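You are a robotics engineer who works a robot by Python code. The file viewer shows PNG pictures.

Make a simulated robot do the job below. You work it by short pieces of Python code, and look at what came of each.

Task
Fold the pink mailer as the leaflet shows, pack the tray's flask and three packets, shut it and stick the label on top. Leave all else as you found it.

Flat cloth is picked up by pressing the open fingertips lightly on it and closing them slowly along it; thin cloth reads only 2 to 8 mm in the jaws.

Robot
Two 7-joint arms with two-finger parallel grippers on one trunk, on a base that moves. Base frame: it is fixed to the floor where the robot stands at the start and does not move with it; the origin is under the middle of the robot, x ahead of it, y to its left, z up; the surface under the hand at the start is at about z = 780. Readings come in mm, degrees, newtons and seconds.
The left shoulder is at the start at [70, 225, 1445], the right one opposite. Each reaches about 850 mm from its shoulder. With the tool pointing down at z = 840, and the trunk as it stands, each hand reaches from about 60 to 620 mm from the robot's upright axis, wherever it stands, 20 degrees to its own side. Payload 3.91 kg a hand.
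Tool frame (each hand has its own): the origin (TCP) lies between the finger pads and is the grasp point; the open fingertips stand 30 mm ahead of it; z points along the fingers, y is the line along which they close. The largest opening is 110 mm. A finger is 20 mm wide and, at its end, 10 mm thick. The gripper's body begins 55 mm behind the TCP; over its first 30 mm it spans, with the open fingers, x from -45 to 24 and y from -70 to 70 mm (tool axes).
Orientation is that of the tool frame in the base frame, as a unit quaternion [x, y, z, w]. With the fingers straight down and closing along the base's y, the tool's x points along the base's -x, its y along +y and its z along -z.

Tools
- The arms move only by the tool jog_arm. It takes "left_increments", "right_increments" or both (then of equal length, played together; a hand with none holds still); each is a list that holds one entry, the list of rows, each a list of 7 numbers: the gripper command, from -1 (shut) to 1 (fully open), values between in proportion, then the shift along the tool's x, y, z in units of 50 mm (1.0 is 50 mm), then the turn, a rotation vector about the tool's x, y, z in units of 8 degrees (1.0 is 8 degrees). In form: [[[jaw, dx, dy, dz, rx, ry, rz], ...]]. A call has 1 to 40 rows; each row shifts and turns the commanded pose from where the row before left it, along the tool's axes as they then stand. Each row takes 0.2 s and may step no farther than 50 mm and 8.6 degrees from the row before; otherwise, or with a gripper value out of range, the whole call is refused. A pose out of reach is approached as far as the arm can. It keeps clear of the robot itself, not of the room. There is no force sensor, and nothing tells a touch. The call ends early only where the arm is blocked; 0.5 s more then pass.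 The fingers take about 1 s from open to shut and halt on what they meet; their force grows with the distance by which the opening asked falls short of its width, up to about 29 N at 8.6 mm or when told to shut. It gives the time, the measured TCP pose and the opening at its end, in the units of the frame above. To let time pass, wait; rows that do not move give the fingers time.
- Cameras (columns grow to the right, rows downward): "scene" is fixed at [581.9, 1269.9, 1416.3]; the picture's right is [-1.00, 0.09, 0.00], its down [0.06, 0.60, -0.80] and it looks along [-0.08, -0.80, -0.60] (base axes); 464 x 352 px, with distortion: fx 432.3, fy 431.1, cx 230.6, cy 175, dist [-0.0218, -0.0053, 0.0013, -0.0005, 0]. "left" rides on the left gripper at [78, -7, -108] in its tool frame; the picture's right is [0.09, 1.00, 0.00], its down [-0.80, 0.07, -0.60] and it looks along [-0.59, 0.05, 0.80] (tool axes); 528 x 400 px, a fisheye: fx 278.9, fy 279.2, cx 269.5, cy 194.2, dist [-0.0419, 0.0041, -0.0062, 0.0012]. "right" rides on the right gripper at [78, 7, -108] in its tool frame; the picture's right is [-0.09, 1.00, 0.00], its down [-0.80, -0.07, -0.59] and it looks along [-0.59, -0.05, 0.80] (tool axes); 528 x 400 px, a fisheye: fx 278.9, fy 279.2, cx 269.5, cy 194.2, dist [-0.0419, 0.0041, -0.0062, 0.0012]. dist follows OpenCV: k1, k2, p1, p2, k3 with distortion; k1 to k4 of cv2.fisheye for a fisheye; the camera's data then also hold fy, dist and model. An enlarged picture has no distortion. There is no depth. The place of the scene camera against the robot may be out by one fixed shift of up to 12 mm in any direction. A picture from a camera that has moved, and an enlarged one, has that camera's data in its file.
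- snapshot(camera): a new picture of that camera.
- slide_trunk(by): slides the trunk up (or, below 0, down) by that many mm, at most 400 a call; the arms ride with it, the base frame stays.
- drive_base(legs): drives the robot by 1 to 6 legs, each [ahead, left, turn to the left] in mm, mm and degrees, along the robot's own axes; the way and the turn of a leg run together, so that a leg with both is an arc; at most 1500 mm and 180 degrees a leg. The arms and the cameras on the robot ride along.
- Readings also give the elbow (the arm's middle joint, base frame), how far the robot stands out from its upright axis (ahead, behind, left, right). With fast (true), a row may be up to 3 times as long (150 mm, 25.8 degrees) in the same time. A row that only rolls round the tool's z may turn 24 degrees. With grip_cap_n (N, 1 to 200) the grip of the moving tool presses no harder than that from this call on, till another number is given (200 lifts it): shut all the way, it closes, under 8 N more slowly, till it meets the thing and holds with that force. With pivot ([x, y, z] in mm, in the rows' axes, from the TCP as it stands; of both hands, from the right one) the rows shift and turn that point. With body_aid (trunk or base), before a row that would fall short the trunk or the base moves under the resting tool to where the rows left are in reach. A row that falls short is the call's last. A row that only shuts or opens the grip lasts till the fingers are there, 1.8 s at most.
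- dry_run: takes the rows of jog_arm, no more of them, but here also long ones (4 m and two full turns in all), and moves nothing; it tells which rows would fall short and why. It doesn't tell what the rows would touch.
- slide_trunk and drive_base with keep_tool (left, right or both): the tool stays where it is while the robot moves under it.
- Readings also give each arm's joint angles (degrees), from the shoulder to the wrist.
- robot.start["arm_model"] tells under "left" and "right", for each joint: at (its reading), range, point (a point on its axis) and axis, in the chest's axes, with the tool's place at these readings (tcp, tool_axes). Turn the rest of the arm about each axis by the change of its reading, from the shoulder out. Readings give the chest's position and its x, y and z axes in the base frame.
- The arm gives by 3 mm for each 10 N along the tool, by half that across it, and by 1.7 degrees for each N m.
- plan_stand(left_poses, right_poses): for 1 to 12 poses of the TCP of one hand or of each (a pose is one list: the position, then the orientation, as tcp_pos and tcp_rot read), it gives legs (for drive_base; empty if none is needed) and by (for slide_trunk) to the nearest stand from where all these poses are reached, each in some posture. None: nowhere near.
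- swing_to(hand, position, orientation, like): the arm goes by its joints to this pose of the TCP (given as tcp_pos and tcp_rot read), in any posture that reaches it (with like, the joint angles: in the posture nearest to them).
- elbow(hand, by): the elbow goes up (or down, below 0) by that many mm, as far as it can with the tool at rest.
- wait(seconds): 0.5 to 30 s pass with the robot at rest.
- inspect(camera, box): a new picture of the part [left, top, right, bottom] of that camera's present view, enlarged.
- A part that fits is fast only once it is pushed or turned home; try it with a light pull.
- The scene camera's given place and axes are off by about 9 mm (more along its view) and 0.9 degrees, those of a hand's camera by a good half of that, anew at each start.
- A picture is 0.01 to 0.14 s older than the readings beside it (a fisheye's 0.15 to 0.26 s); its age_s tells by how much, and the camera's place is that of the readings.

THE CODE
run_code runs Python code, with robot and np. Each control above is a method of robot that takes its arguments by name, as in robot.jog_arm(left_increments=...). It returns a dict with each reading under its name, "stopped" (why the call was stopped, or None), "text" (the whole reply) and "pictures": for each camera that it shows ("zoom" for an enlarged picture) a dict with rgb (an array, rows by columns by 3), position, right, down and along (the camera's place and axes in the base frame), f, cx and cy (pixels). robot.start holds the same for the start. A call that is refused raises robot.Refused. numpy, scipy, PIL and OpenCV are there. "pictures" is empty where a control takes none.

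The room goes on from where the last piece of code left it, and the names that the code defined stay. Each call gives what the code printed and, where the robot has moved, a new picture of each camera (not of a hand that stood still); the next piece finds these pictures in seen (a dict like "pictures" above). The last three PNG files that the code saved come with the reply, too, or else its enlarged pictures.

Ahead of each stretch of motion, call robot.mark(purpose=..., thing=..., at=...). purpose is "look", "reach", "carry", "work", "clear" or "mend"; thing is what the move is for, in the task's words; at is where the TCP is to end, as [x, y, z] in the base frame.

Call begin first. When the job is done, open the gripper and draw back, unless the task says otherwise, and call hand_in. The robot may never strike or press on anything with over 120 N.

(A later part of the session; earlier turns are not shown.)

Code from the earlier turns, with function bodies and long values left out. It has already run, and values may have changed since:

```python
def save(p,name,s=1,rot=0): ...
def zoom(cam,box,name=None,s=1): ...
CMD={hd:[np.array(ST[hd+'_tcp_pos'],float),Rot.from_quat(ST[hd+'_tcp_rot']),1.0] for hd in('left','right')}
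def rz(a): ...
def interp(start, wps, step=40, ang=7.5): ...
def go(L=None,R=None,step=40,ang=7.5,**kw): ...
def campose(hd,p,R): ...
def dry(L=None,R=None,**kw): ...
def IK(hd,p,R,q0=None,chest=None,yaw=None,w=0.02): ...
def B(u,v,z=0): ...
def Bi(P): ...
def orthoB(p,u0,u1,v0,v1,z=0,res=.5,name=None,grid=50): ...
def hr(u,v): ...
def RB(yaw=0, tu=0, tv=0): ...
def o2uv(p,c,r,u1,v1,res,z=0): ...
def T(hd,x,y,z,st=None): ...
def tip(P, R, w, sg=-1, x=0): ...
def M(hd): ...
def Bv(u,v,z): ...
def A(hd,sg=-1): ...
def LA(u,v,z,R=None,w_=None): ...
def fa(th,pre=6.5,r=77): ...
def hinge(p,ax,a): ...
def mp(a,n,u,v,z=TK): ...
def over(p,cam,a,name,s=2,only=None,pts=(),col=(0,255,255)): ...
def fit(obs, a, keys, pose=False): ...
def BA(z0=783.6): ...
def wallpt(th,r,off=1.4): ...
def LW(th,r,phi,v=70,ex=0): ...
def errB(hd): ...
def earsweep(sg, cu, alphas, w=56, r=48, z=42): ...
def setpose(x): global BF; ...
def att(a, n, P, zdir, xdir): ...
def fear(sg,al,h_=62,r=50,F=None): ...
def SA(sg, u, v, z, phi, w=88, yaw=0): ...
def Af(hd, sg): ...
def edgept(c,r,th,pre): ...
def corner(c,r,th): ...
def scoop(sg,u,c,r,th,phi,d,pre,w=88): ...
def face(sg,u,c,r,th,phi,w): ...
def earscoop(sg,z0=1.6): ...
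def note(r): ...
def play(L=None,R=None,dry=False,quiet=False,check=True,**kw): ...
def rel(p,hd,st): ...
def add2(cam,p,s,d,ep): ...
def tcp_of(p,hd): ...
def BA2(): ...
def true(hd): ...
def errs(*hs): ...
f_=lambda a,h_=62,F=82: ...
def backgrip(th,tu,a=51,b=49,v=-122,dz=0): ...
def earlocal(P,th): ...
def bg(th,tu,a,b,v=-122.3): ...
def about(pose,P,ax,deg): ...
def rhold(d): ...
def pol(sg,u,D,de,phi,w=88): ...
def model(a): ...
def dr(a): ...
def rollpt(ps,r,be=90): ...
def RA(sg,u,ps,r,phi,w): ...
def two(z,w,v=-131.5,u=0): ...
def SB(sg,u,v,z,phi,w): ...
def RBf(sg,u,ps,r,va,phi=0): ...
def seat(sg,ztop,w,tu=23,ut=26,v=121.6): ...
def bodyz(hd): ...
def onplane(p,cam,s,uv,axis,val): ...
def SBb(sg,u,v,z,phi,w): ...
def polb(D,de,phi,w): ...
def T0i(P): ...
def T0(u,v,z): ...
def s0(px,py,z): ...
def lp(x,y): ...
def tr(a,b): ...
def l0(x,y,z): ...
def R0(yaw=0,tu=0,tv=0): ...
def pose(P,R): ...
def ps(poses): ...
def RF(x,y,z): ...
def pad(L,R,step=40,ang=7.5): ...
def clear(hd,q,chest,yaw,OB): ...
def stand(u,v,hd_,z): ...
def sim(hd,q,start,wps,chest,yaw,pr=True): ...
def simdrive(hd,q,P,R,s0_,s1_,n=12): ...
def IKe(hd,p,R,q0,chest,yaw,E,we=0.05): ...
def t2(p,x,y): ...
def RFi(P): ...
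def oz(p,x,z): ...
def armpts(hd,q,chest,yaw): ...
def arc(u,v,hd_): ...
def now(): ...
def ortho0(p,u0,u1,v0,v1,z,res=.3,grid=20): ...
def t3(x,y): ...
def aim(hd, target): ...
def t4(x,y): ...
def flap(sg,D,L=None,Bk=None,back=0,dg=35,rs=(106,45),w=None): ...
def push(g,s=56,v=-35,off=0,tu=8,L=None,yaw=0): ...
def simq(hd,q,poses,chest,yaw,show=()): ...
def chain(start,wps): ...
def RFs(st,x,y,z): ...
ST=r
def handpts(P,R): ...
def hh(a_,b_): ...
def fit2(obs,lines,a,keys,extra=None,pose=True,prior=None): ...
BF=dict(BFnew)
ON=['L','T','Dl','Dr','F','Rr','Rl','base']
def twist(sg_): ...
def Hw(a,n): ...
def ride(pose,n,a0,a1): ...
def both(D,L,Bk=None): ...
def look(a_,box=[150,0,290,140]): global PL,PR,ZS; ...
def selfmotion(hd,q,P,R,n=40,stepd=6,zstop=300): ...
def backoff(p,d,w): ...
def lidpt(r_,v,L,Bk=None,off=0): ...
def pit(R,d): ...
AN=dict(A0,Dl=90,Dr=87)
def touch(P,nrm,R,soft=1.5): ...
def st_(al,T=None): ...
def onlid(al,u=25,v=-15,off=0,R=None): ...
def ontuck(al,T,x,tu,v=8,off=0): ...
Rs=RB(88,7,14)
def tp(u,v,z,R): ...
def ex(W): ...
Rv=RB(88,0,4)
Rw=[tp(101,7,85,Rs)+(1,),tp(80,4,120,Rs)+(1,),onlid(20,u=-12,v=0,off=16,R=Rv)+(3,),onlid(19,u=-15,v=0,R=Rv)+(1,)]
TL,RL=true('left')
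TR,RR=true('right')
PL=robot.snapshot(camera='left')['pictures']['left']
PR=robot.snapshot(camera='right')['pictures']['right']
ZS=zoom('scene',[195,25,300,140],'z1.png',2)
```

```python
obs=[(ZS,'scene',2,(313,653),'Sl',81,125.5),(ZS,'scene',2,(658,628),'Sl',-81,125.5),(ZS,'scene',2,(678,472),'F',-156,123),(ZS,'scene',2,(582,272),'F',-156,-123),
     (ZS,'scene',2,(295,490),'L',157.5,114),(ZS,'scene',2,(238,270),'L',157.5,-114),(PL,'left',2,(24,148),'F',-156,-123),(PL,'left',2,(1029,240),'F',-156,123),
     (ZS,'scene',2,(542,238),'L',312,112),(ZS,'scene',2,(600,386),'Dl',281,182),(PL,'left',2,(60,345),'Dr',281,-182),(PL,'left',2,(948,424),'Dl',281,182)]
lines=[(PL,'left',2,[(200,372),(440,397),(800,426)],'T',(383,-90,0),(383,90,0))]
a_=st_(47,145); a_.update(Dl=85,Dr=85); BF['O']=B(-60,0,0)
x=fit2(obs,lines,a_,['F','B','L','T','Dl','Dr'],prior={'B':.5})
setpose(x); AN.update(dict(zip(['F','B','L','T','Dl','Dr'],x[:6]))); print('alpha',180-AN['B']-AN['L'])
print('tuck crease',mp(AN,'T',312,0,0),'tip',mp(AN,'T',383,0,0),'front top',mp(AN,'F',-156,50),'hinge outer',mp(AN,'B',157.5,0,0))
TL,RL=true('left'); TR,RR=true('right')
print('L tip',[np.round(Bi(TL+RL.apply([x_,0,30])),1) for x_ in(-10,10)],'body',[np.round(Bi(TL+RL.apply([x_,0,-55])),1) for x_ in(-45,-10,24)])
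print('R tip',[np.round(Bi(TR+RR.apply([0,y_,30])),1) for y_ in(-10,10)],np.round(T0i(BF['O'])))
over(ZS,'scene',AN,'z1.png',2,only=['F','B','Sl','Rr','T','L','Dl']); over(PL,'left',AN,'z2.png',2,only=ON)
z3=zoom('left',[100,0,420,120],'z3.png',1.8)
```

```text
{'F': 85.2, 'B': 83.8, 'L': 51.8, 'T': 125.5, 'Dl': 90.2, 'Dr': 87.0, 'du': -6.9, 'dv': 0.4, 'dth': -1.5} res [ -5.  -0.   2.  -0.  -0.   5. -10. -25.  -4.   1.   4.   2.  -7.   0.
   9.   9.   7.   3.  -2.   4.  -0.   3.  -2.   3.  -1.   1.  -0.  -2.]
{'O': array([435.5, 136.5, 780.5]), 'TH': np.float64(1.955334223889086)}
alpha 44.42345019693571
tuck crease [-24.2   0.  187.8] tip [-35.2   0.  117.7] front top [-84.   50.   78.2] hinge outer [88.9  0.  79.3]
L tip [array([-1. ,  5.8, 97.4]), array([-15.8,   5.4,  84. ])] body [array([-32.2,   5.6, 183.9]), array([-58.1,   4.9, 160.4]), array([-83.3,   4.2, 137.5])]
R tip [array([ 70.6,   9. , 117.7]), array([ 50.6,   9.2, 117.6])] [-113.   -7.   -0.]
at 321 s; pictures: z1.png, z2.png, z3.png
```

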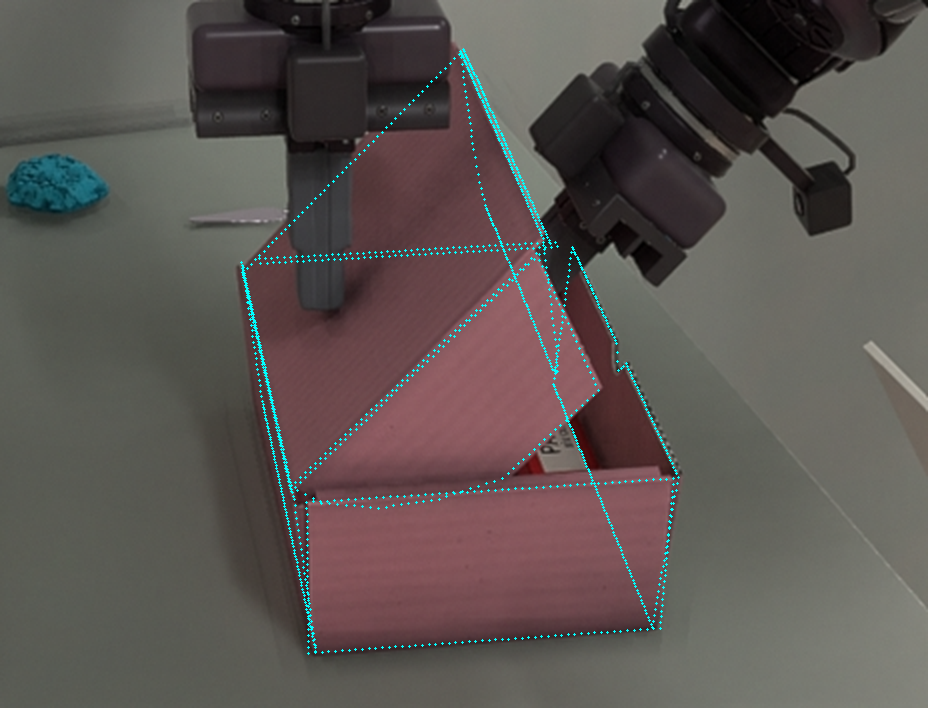

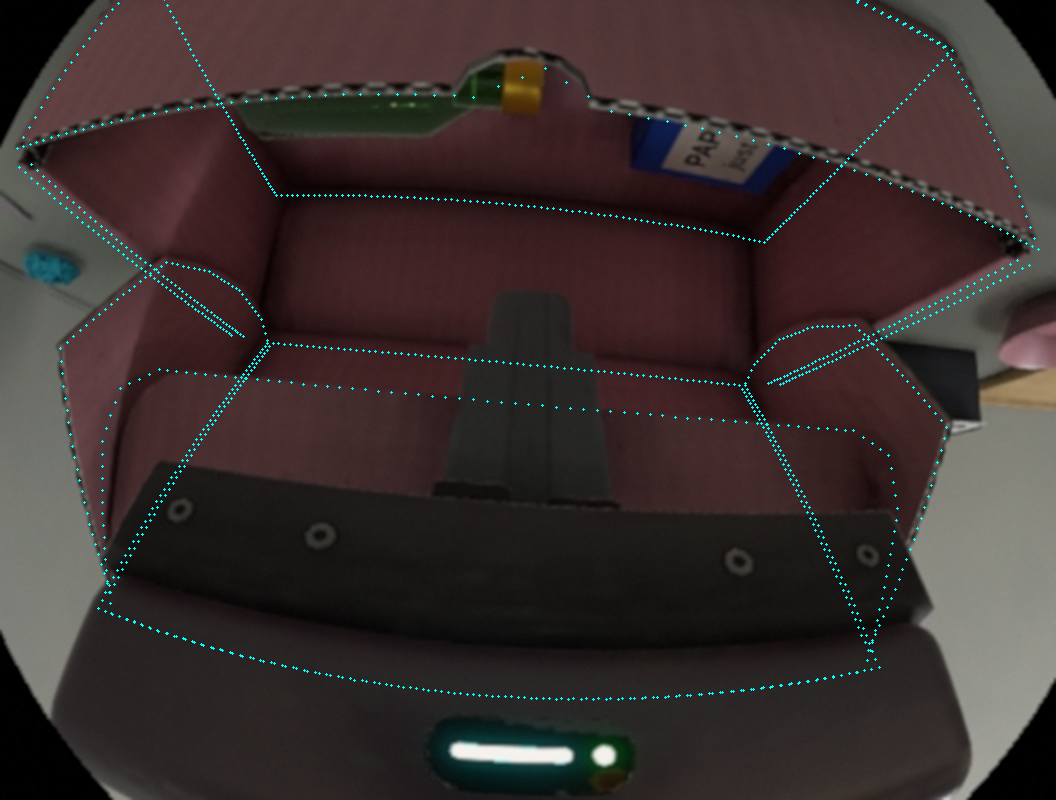

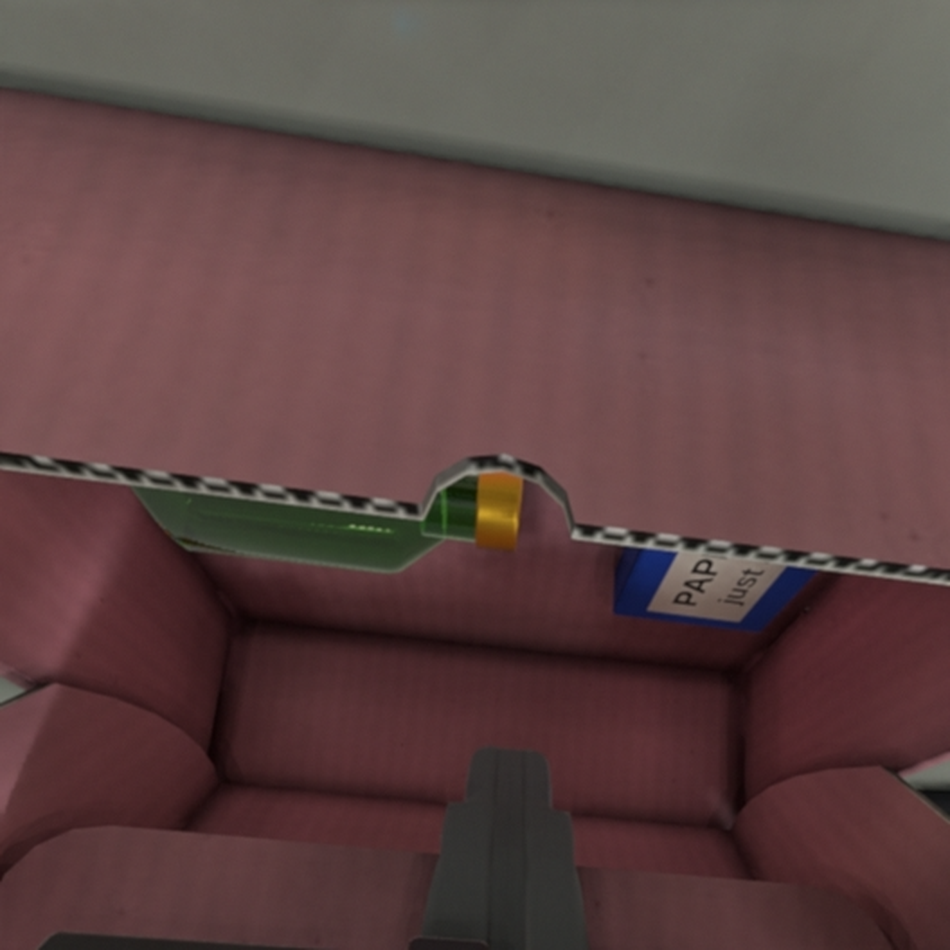

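```python
for nm,q,z in [('cap end',(545,62),17),('cap end2',(541,112),17),('flask heel back',(246,128),20),('heel',(238,106),26),('shoulder back',(428,136),20),('blue back r',(648,170),19.3),('blue back l',(768,194),19.3),('floor back corner r',(289,184),2.8),('floor back corner l',(754,229),2.8)]:
    print(nm,np.round(onplane(PL,'left',2,q,2,z),1))
for nm,q,z in [('red front a',(600,468),19.3),('red front b',(576,420),19.3),('red back',(530,468),19.3)]:
    print(nm,np.round(onplane(ZS,'scene',2,q,2,z),1))
z3=zoom('scene',[245,80,280,110],'z3.png',2)
```

```text
cap end [-33.7   1.3  17. ]
cap end2 [-9.3  2.3 17. ]
flask heel back [  -1.6 -105.2   20. ]
heel [-22.1 -98.3  26. ]
shoulder back [  5.3 -35.7  20. ]
blue back r [13.  43.9 19.3]
blue back l [12.9 93.3 19.3]
floor back corner r [  68.4 -114.5    2.8]
floor back corner l [ 68.5 114.5   2.8]
red front a [-76.5   3.7  19.3]
red front b [-74.4 -47.2  19.3]
red back [-42.5  -0.8  19.3]
at 321 s; pictures: z3.png
```

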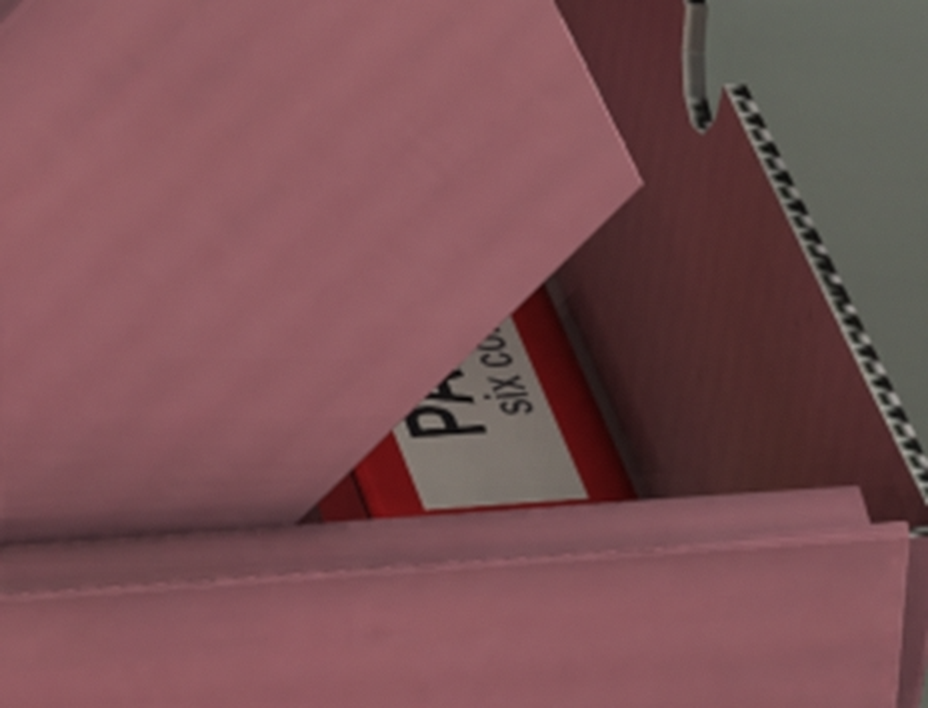

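```python
AN['T']=137
cr=mp(AN,'T',312,0,0); Rl=CMD['left'][1]
def edge(u,z,R,v=5.5,x_=-10): return (B(u,v,z)-R.apply([x_,0,30]),R,-1)
Lw=[edge(-1-0.669*24,97.4+0.743*24,Rl)+(2,)]+[edge(cr[0]-57*np.cos(np.radians(f))-2,cr[2]-57*np.sin(np.radians(f)),RB(0,42))+(1,) for f in (85,70,55,40,25)]+[edge(-92,172,RB(0,42))+(1,)]
print([np.round(Bi(w[0])) for w in Lw])
q=sim('left',ST['left_joint angles'],CMD['left'],Lw,*now())
robot.mark(purpose="mend",thing="lid's front tuck",at=list(Lw[-1][0]))
r=go(L=Lw); errs()
look(st_(44,72),[185,10,315,140])
```

```text
[array([-45.,   5., 131.]), array([-59.,   5., 146.]), array([-73.,   6., 150.]), array([-86.,   5., 156.]), array([-97.,   6., 166.]), array([-105.,    6.,  179.]), array([-120.,    6.,  188.])]
[-157.    4.  131.] q [  51.   15. -108.   92.   -8.  -70.  109.] err 0.0 elb [-282.  346.  427.] board 167/0 lid 207/2
[-171.    7.  146.] q [  52.   17. -108.   97.   -8.  -72.  109.] err 0.0 elb [-281.  357.  432.] board 169/0 lid 223/2
[-185.    9.  149.] q [  52.   17. -110.  100.   -7.  -74.  110.] err 0.0 elb [-281.  359.  433.] board 169/0 lid 237/2
[-198.   11.  156.] q [  52.   18. -111.  102.   -7.  -76.  110.] err 0.0 elb [-281.  362.  434.] board 170/0 lid 251/2
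[-209.   13.  166.] q [  52.   19. -111.  105.   -7.  -79.  110.] err 0.0 elb [-282.  366.  435.] board 171/0 lid 262/2
[-217.   14.  179.] q [  52.   19. -109.  108.   -8.  -81.  110.] err 0.0 elb [-284.  370.  434.] board 172/0 lid 271/2
[-231.   16.  187.] q [  52.   20. -110.  111.   -8.  -83.  110.] err 0.0 elb [-285.  372.  435.] board 172/0 lid 286/2
left [316.5 138.1 970.8] err [0.7 0.2 2.7] [-0.3 -0.1 -0.1] w 0.1 J [  52   19 -112  111   -6  -83  110]
right [495.3 146.8 929.3] err [-1.9  4.7  3.3] [-0.2  0.1 -0.1] w 0.1 J [  83   13 -122   70  -52    6   70]
t 323.1 stopped None base [-28.9, 117.9, 11.2] chest [-27.1, 121.3, 1400.9]
left at [-118.3    5.6  190.2] err [1.2 0.1 2.6] [-0.3 -0.2 -0.2] read err [0.7 0.1 2.7] w 0.1
right at [ 60.2   8.4 148.9] err [-1.6  4.9  3.4] [0.  0.2 0. ] read err [-1.7  4.7  3.3] w 0.1
at 323 s; pictures: scene, right, left, z1.png, z2.png, z3.png
```

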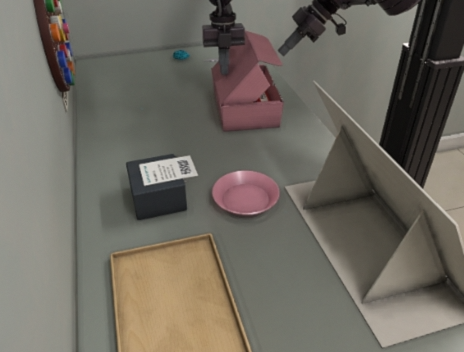

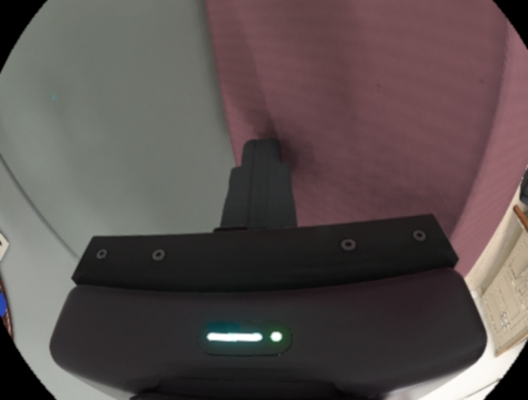

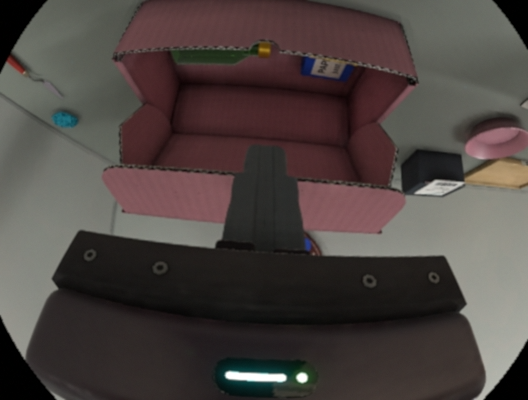

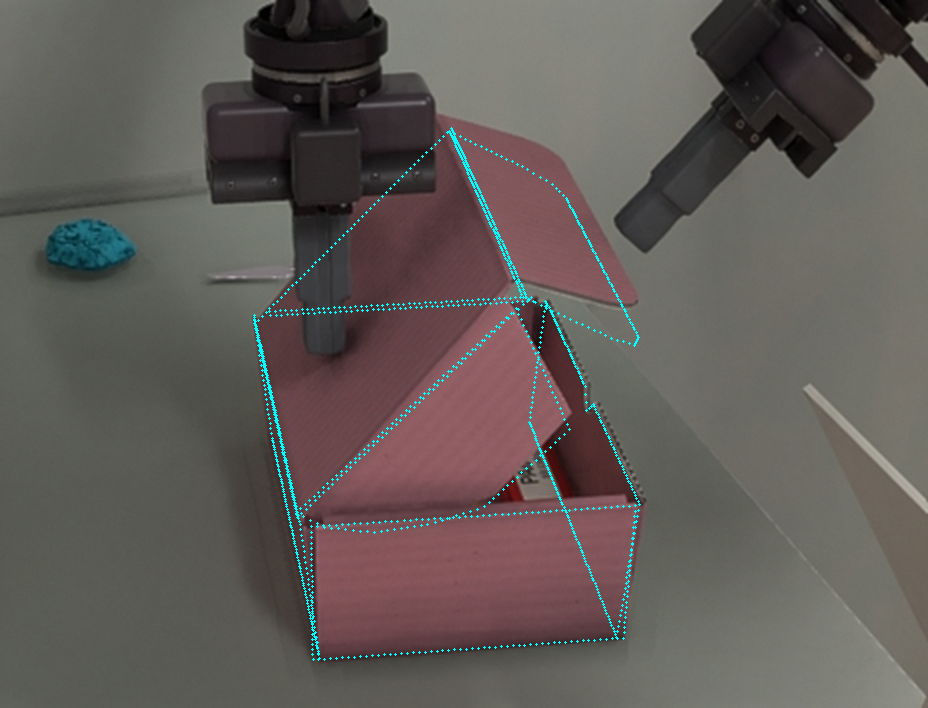

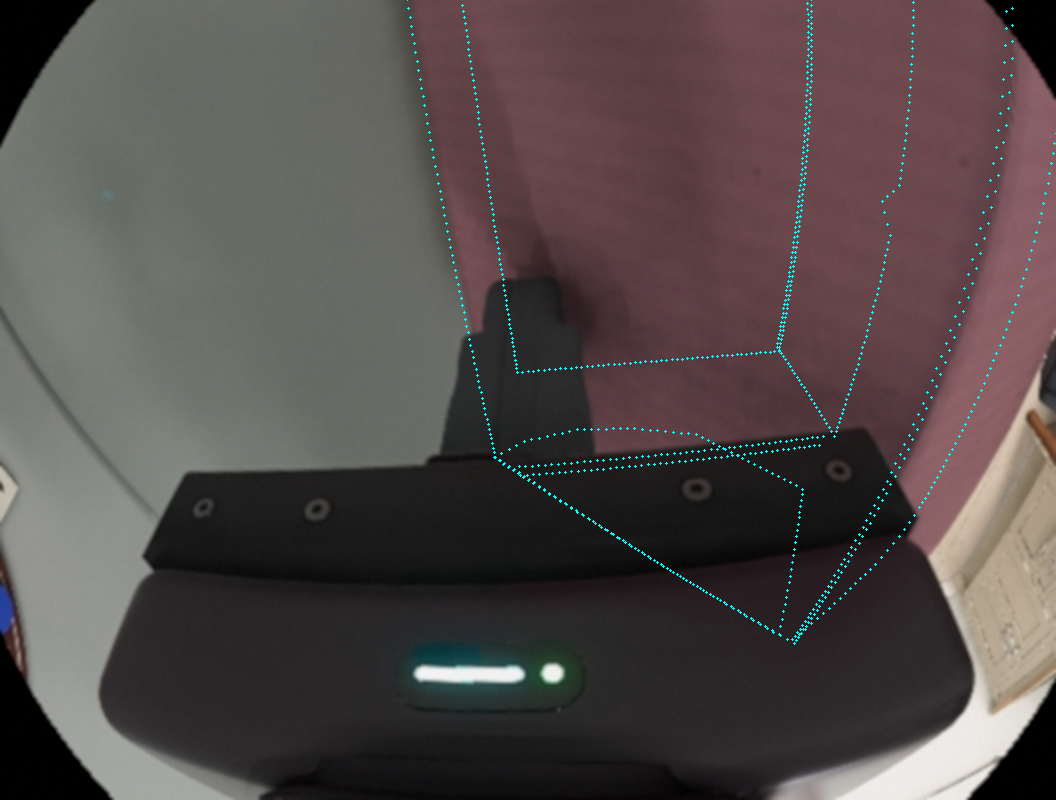

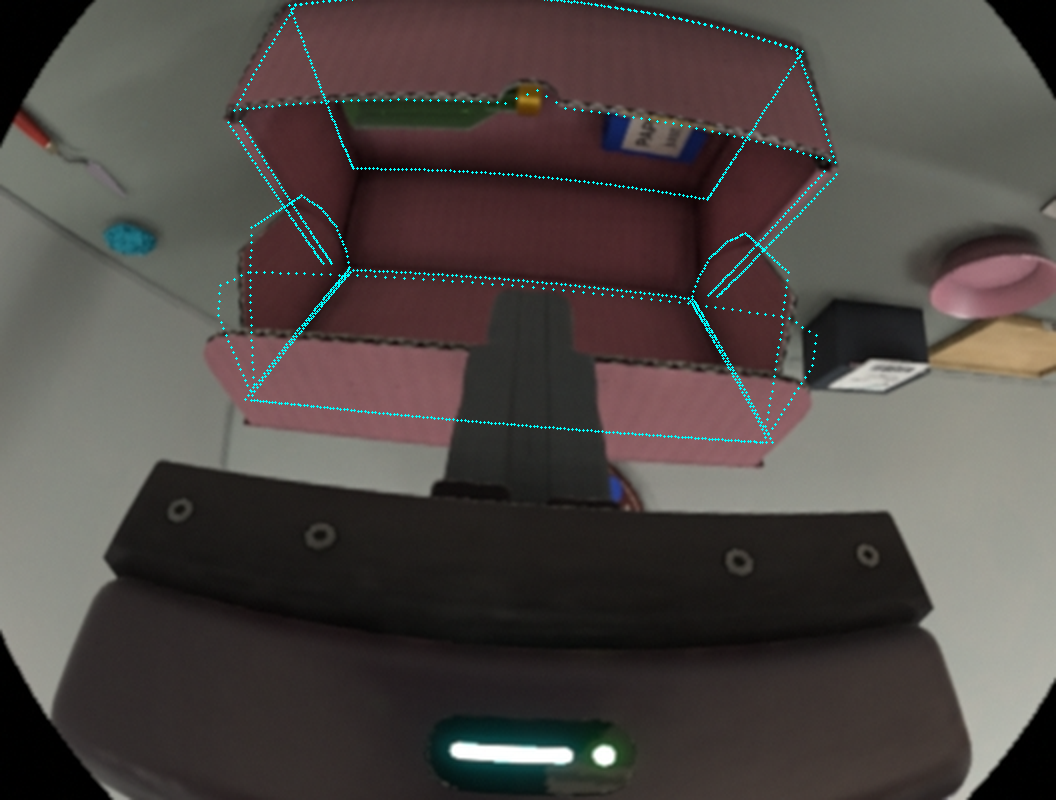

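```python
AN['T']=60
Rv=RB(88,-10,4)
Rw=[onlid(53,u=58,v=4,R=RB(88,-5,4))+(2,),onlid(63,u=63,v=4,R=Rv)+(2,)]
print([np.round(Bi(w[0])) for w in Rw])
robot.mark(purpose="mend",thing="mailer's lid",at=list(Rw[-1][0]))
r=go(R=Rw); errs()
look(st_(60,60),[185,10,315,140])
```

```text
[array([ 71.,   6., 150.]), array([ 79.,   5., 159.])]
left [317.1 137.  969.9] err [ 1.3 -0.9  1.8] [-0.3  0.1 -0.1] w 0.1 J [  52   19 -111  111   -6  -83  109]
right [513.4 146.5 941. ] err [-0.3  1.8  1.7] [-0.1  0.1 -0.1] w 0.1 J [  82    7 -123   54  -59   23   63]
t 324.5 stopped None base [-28.9, 117.9, 11.2] chest [-25.8, 120.8, 1400.4]
left at [-118.3    5.3  191.5] err [ 1.2 -0.2  3.9] [-0.3 -0.1 -0.2] read err [ 1.2 -1.   1.8] w 0.1
right at [ 78.2   5.8 160.3] err [-0.3  0.4  1.5] [ 0.1  0.1 -0. ] read err [-0.3  1.8  1.7] w 0.1
at 324 s; pictures: scene, right, z1.png, z2.png, z3.png
```

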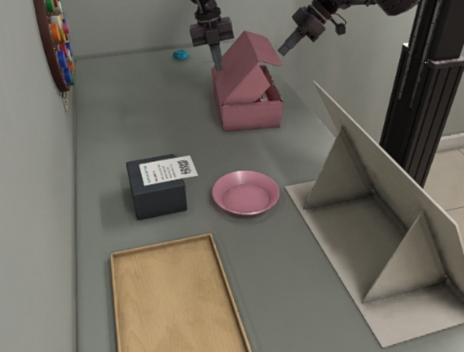

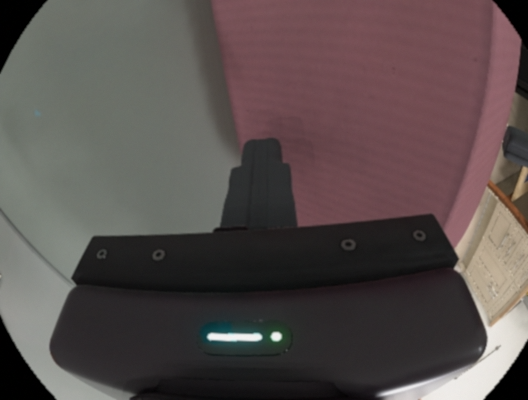

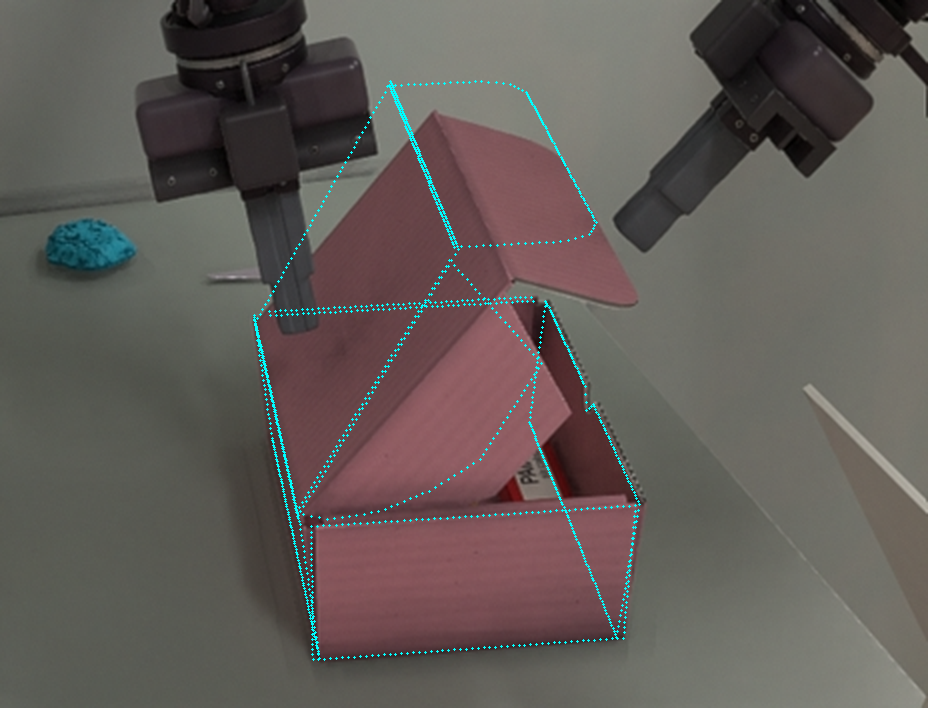

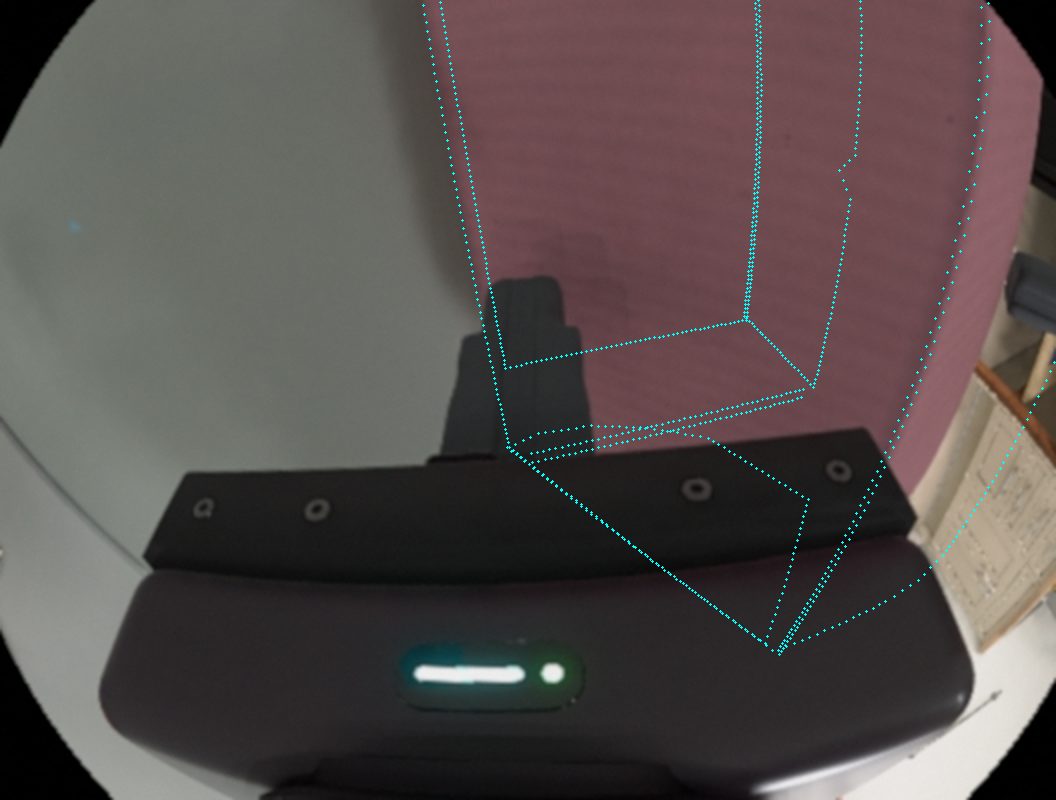

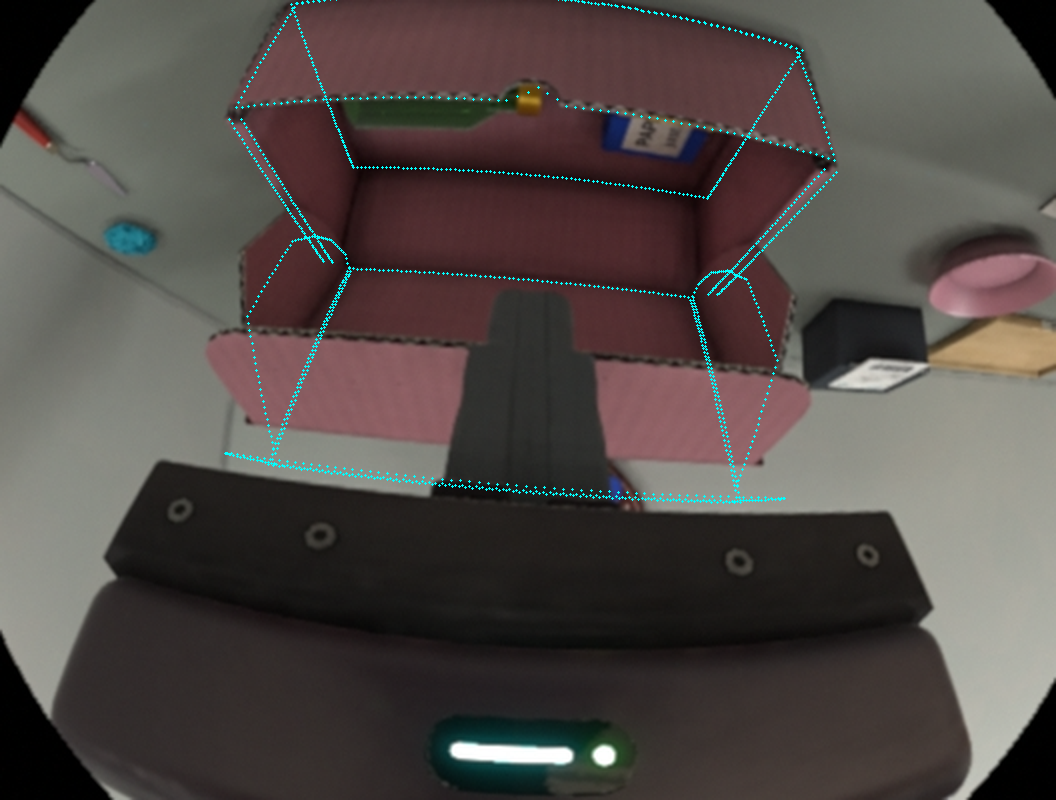

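```python
Rs=RB(88,-10,8)
Rw=[tp(100,6,105,Rs)+(1,),tp(104,6,75,Rs)+(1,),tp(98.5,6,56,Rs)+(1,)]
R42=RB(0,42)
Lw=[(CMD['left'][0],R42,-1,2),edge(-70,164,R42)+(1,),edge(-58,185,R42)+(1,),edge(-44,206,R42)+(1,),edge(-36,216,R42)+(1,)]
q=sim('right',ST['right_joint angles'],CMD['right'],Rw,*now())
r=go(L=Lw,R=Rw); errs()
look(st_(64,55),[185,10,315,140])
```

```text
[ -9. -20. 134.] q [  77.    2. -128.   39.  -53.   32.   58.] err 0.0 elb [-211. -157.  542.] board 377/4 lid -19/4
[ -5. -21. 104.] q [  72.   -3. -135.   27.  -49.   39.   59.] err 0.0 elb [-222. -129.  514.] board 383/4 lid -25/1
[-11. -20.  85.] q [  69.   -5. -138.   23.  -46.   41.   60.] err 0.0 elb [-229. -120.  499.] board 384/4 lid -24/4
left [ 372.7  141.7 1013.3] err [0.9 1.8 1.2] [-0.3  0.1  0. ] w 0.1 J [ 44  22 -92 111 -13 -82  98]
right [540.1 143.9 868.3] err [1.  1.9 2.5] [-0.4  0.4  0.1] w 0.1 J [  68   -5 -134   22  -50   39   56]
t 326.1 stopped None base [-28.9, 117.9, 11.2] chest [-25.7, 121.3, 1400.5]
left at [-61.    6.6 233.6] err [2.5 1.1 2. ] [-0.3  0.1 -0.3] read err [0.9 1.8 1.2] w 0.1
right at [105.1   3.6  88.3] err [1.4 1.7 3.1] [-0.2  0.4  0. ] read err [1.1 1.9 2.5] w 0.1
at 326 s; pictures: scene, right, left, z1.png, z2.png, z3.png
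```

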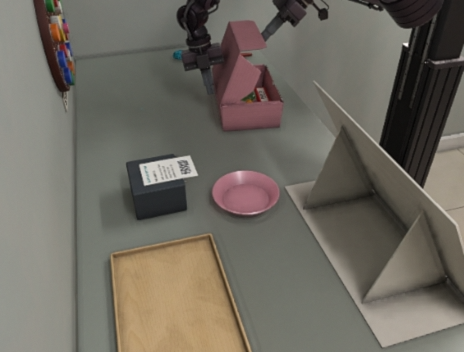

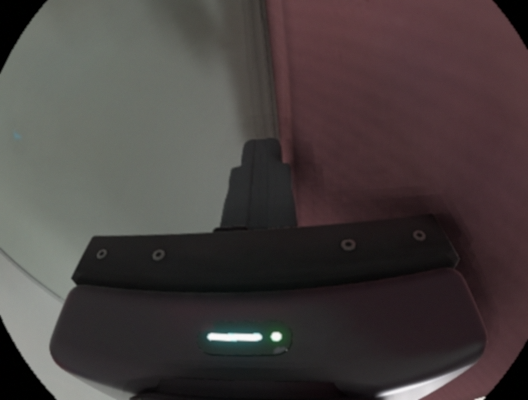

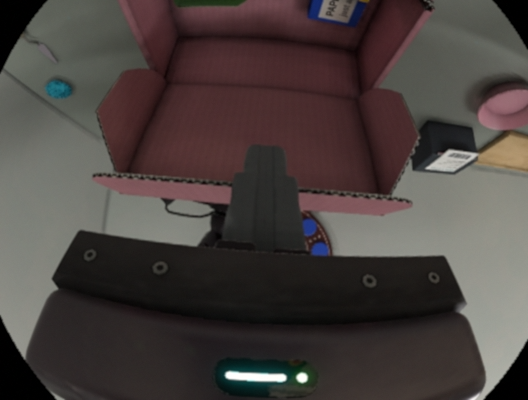

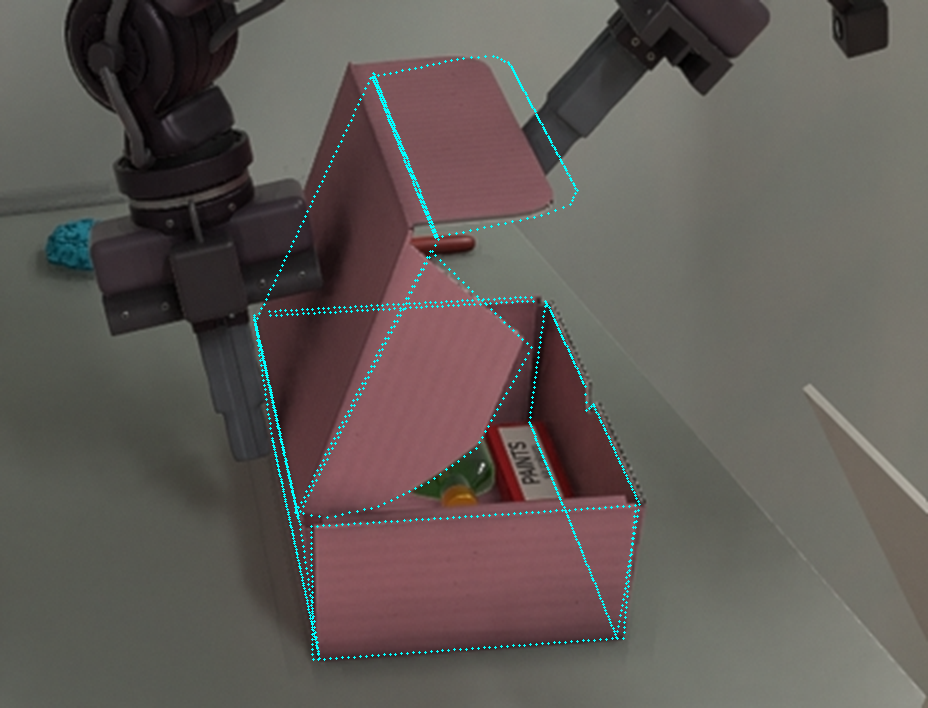

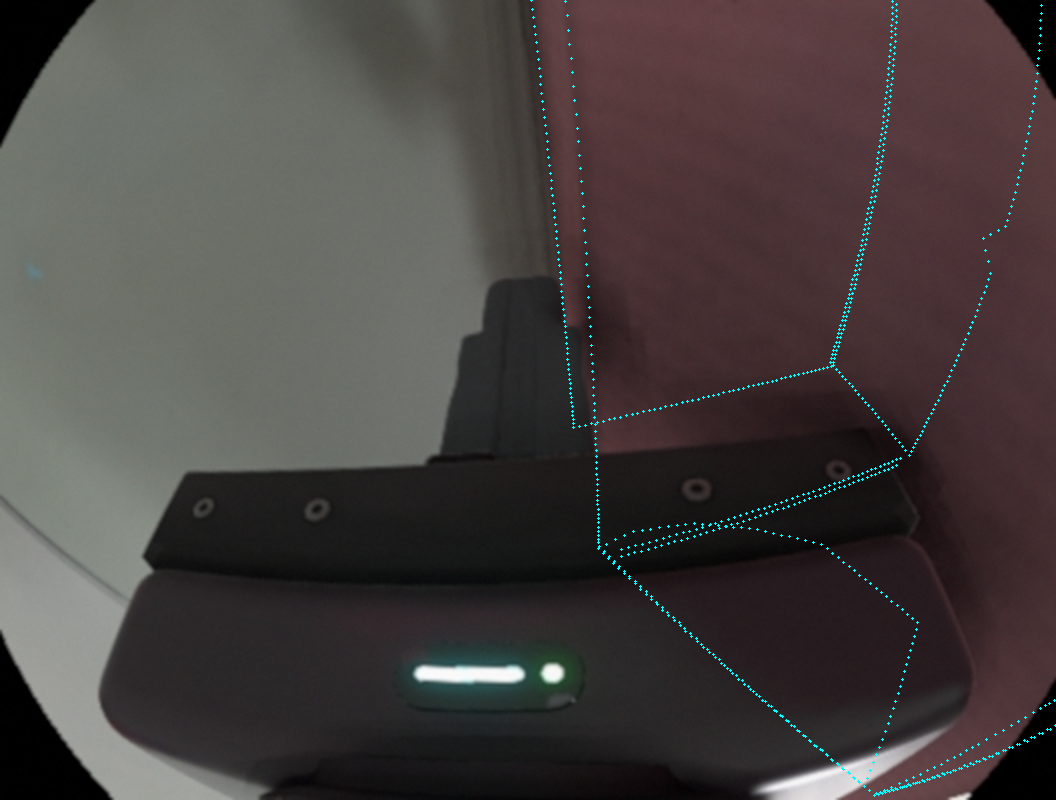

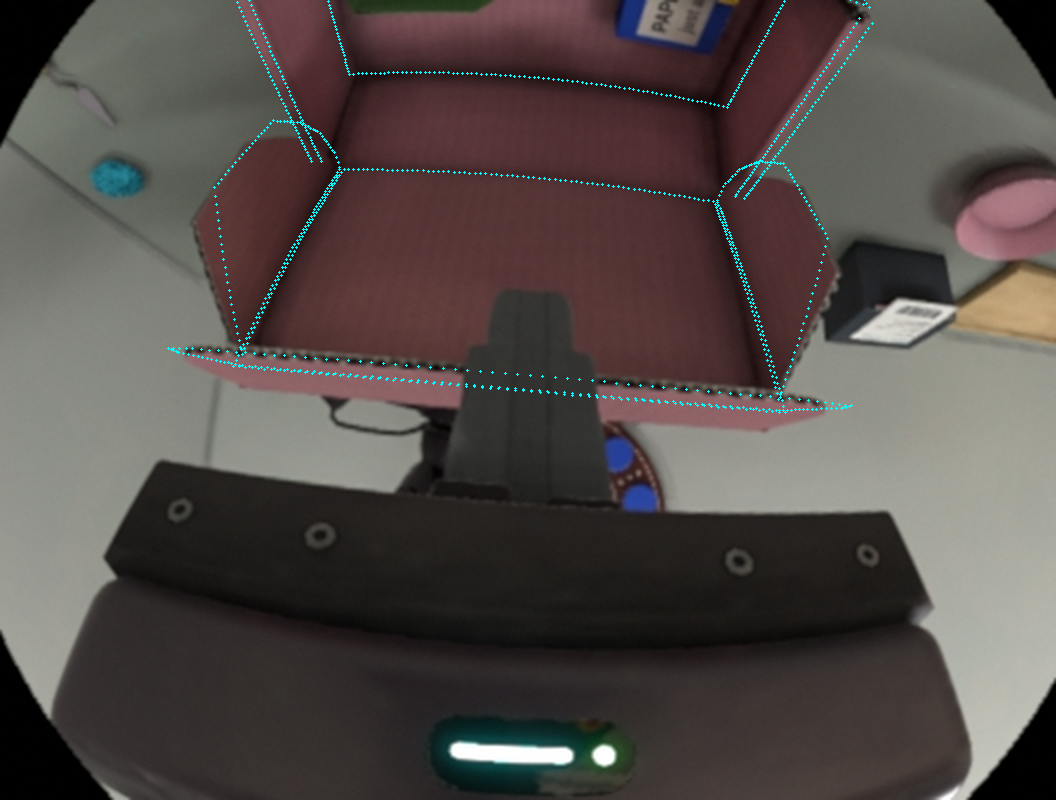

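```python
import inspect as _ins
PS=robot.snapshot(camera='scene')['pictures']['scene']
PL=robot.snapshot(camera='left')['pictures']['left']; PR=robot.snapshot(camera='right')['pictures']['right']
save(PL,'a.png',2); save(PR,'b.png',2)
ZS=zoom('scene',[150,0,290,140],'c.png',2)
errs()
```

```text
left at [-61.    6.6 233.6] err [2.5 1.1 2. ] [-0.3  0.1 -0.3] read err [0.9 1.8 1.2] w 0.1
right at [105.1   3.6  88.3] err [1.4 1.7 3.1] [-0.2  0.4  0. ] read err [1.1 1.9 2.5] w 0.1
at 326 s; pictures: a.png, b.png, c.png
```

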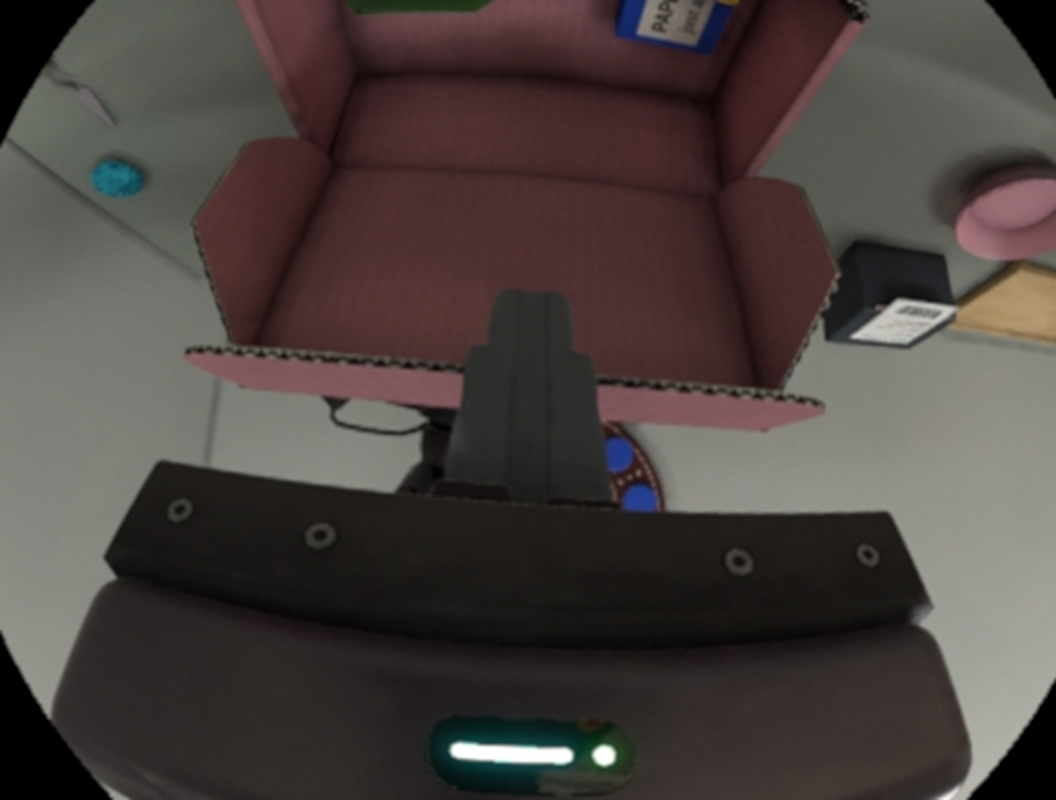

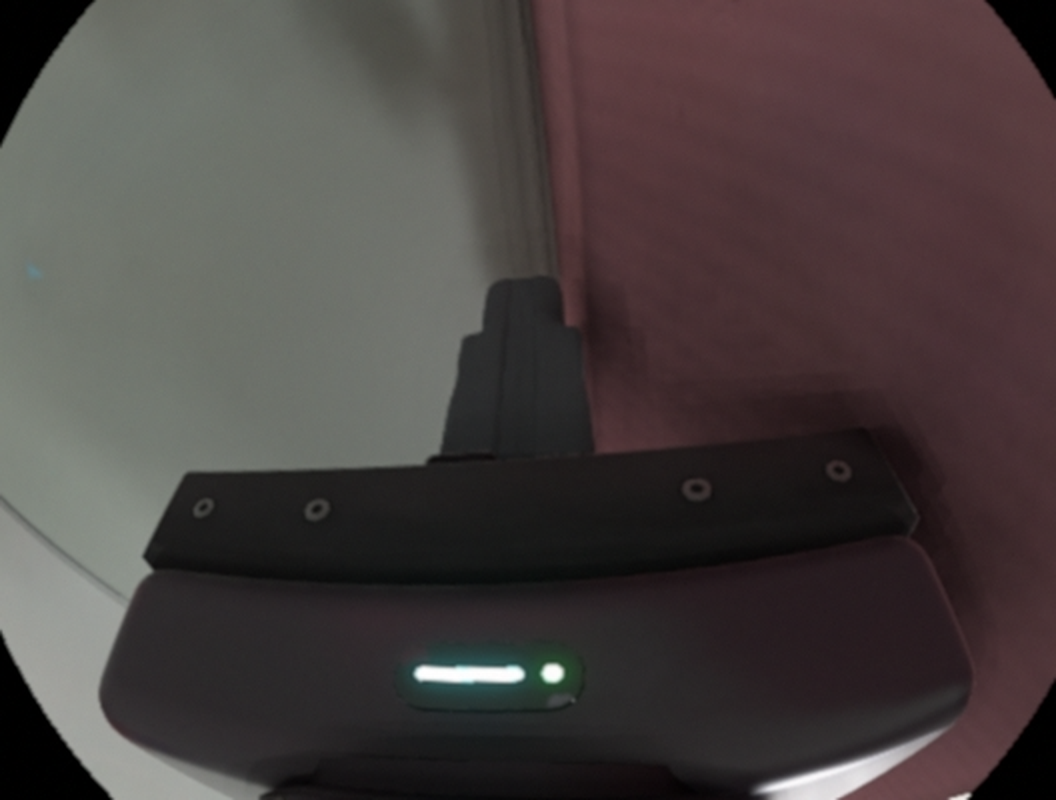

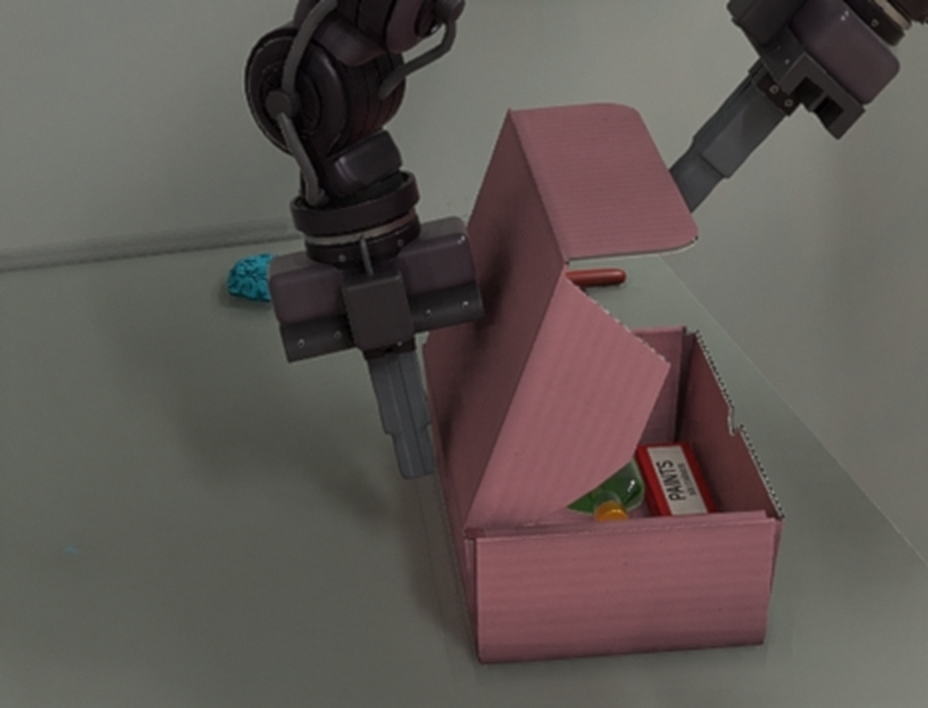

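```python
w=[edge(-62,198,RB(0,38)), edge(-88,160,RB(0,24),v=20)]
print(dry(L=w)['text'][:300])
sim('left',ST['left_joint angles'],CMD['left'],w+[edge(-53,17,RB(0,24),v=-48,x_=10),edge(-50,32,RB(0,24),v=70,x_=10)],*now())
robot.mark(purpose='mend',thing='packets in the mailer',at=[float(x) for x in w[-1][0]])
r=go(L=w,step=30,quiet=True)
PL=robot.snapshot(camera='left')['pictures']['left']; save(PL,'a.png',2)
ZS=zoom('scene',[150,0,290,140],'c.png',2)
errs('left')
```

```text
every row is in reach
[-200.   12.  215.] q [ 39.  23. -89. 111. -15. -83.  97.] err 0.0 elb [-329.  386.  400.] board 184/0 lid 254/2
[-219.   29.  183.] q [ 15.  20. -64. 109. -25. -84.  82.] err 0.0 elb [-422.  371.  345.] board 207/1 lid 252/4
[-176.  -46.   48.] q [ 28.   2. -82.  68. -12. -62.  84.] err 0.0 elb [-362.  281.  357.] board 202/0 lid 196/4
[-156.   70.   63.] q [ 26.  22. -75.  85. -18. -59.  84.] err 0.0 elb [-377.  383.  367.] board 169/1 lid 179/4
left at [-105.5   20.4  184.7] err [3.9 0.4 1.4] [-0.4 -0.  -0.3] read err [2.8 1.9 1.1] w 0.1
at 327 s; pictures: scene, left, a.png, c.png
```

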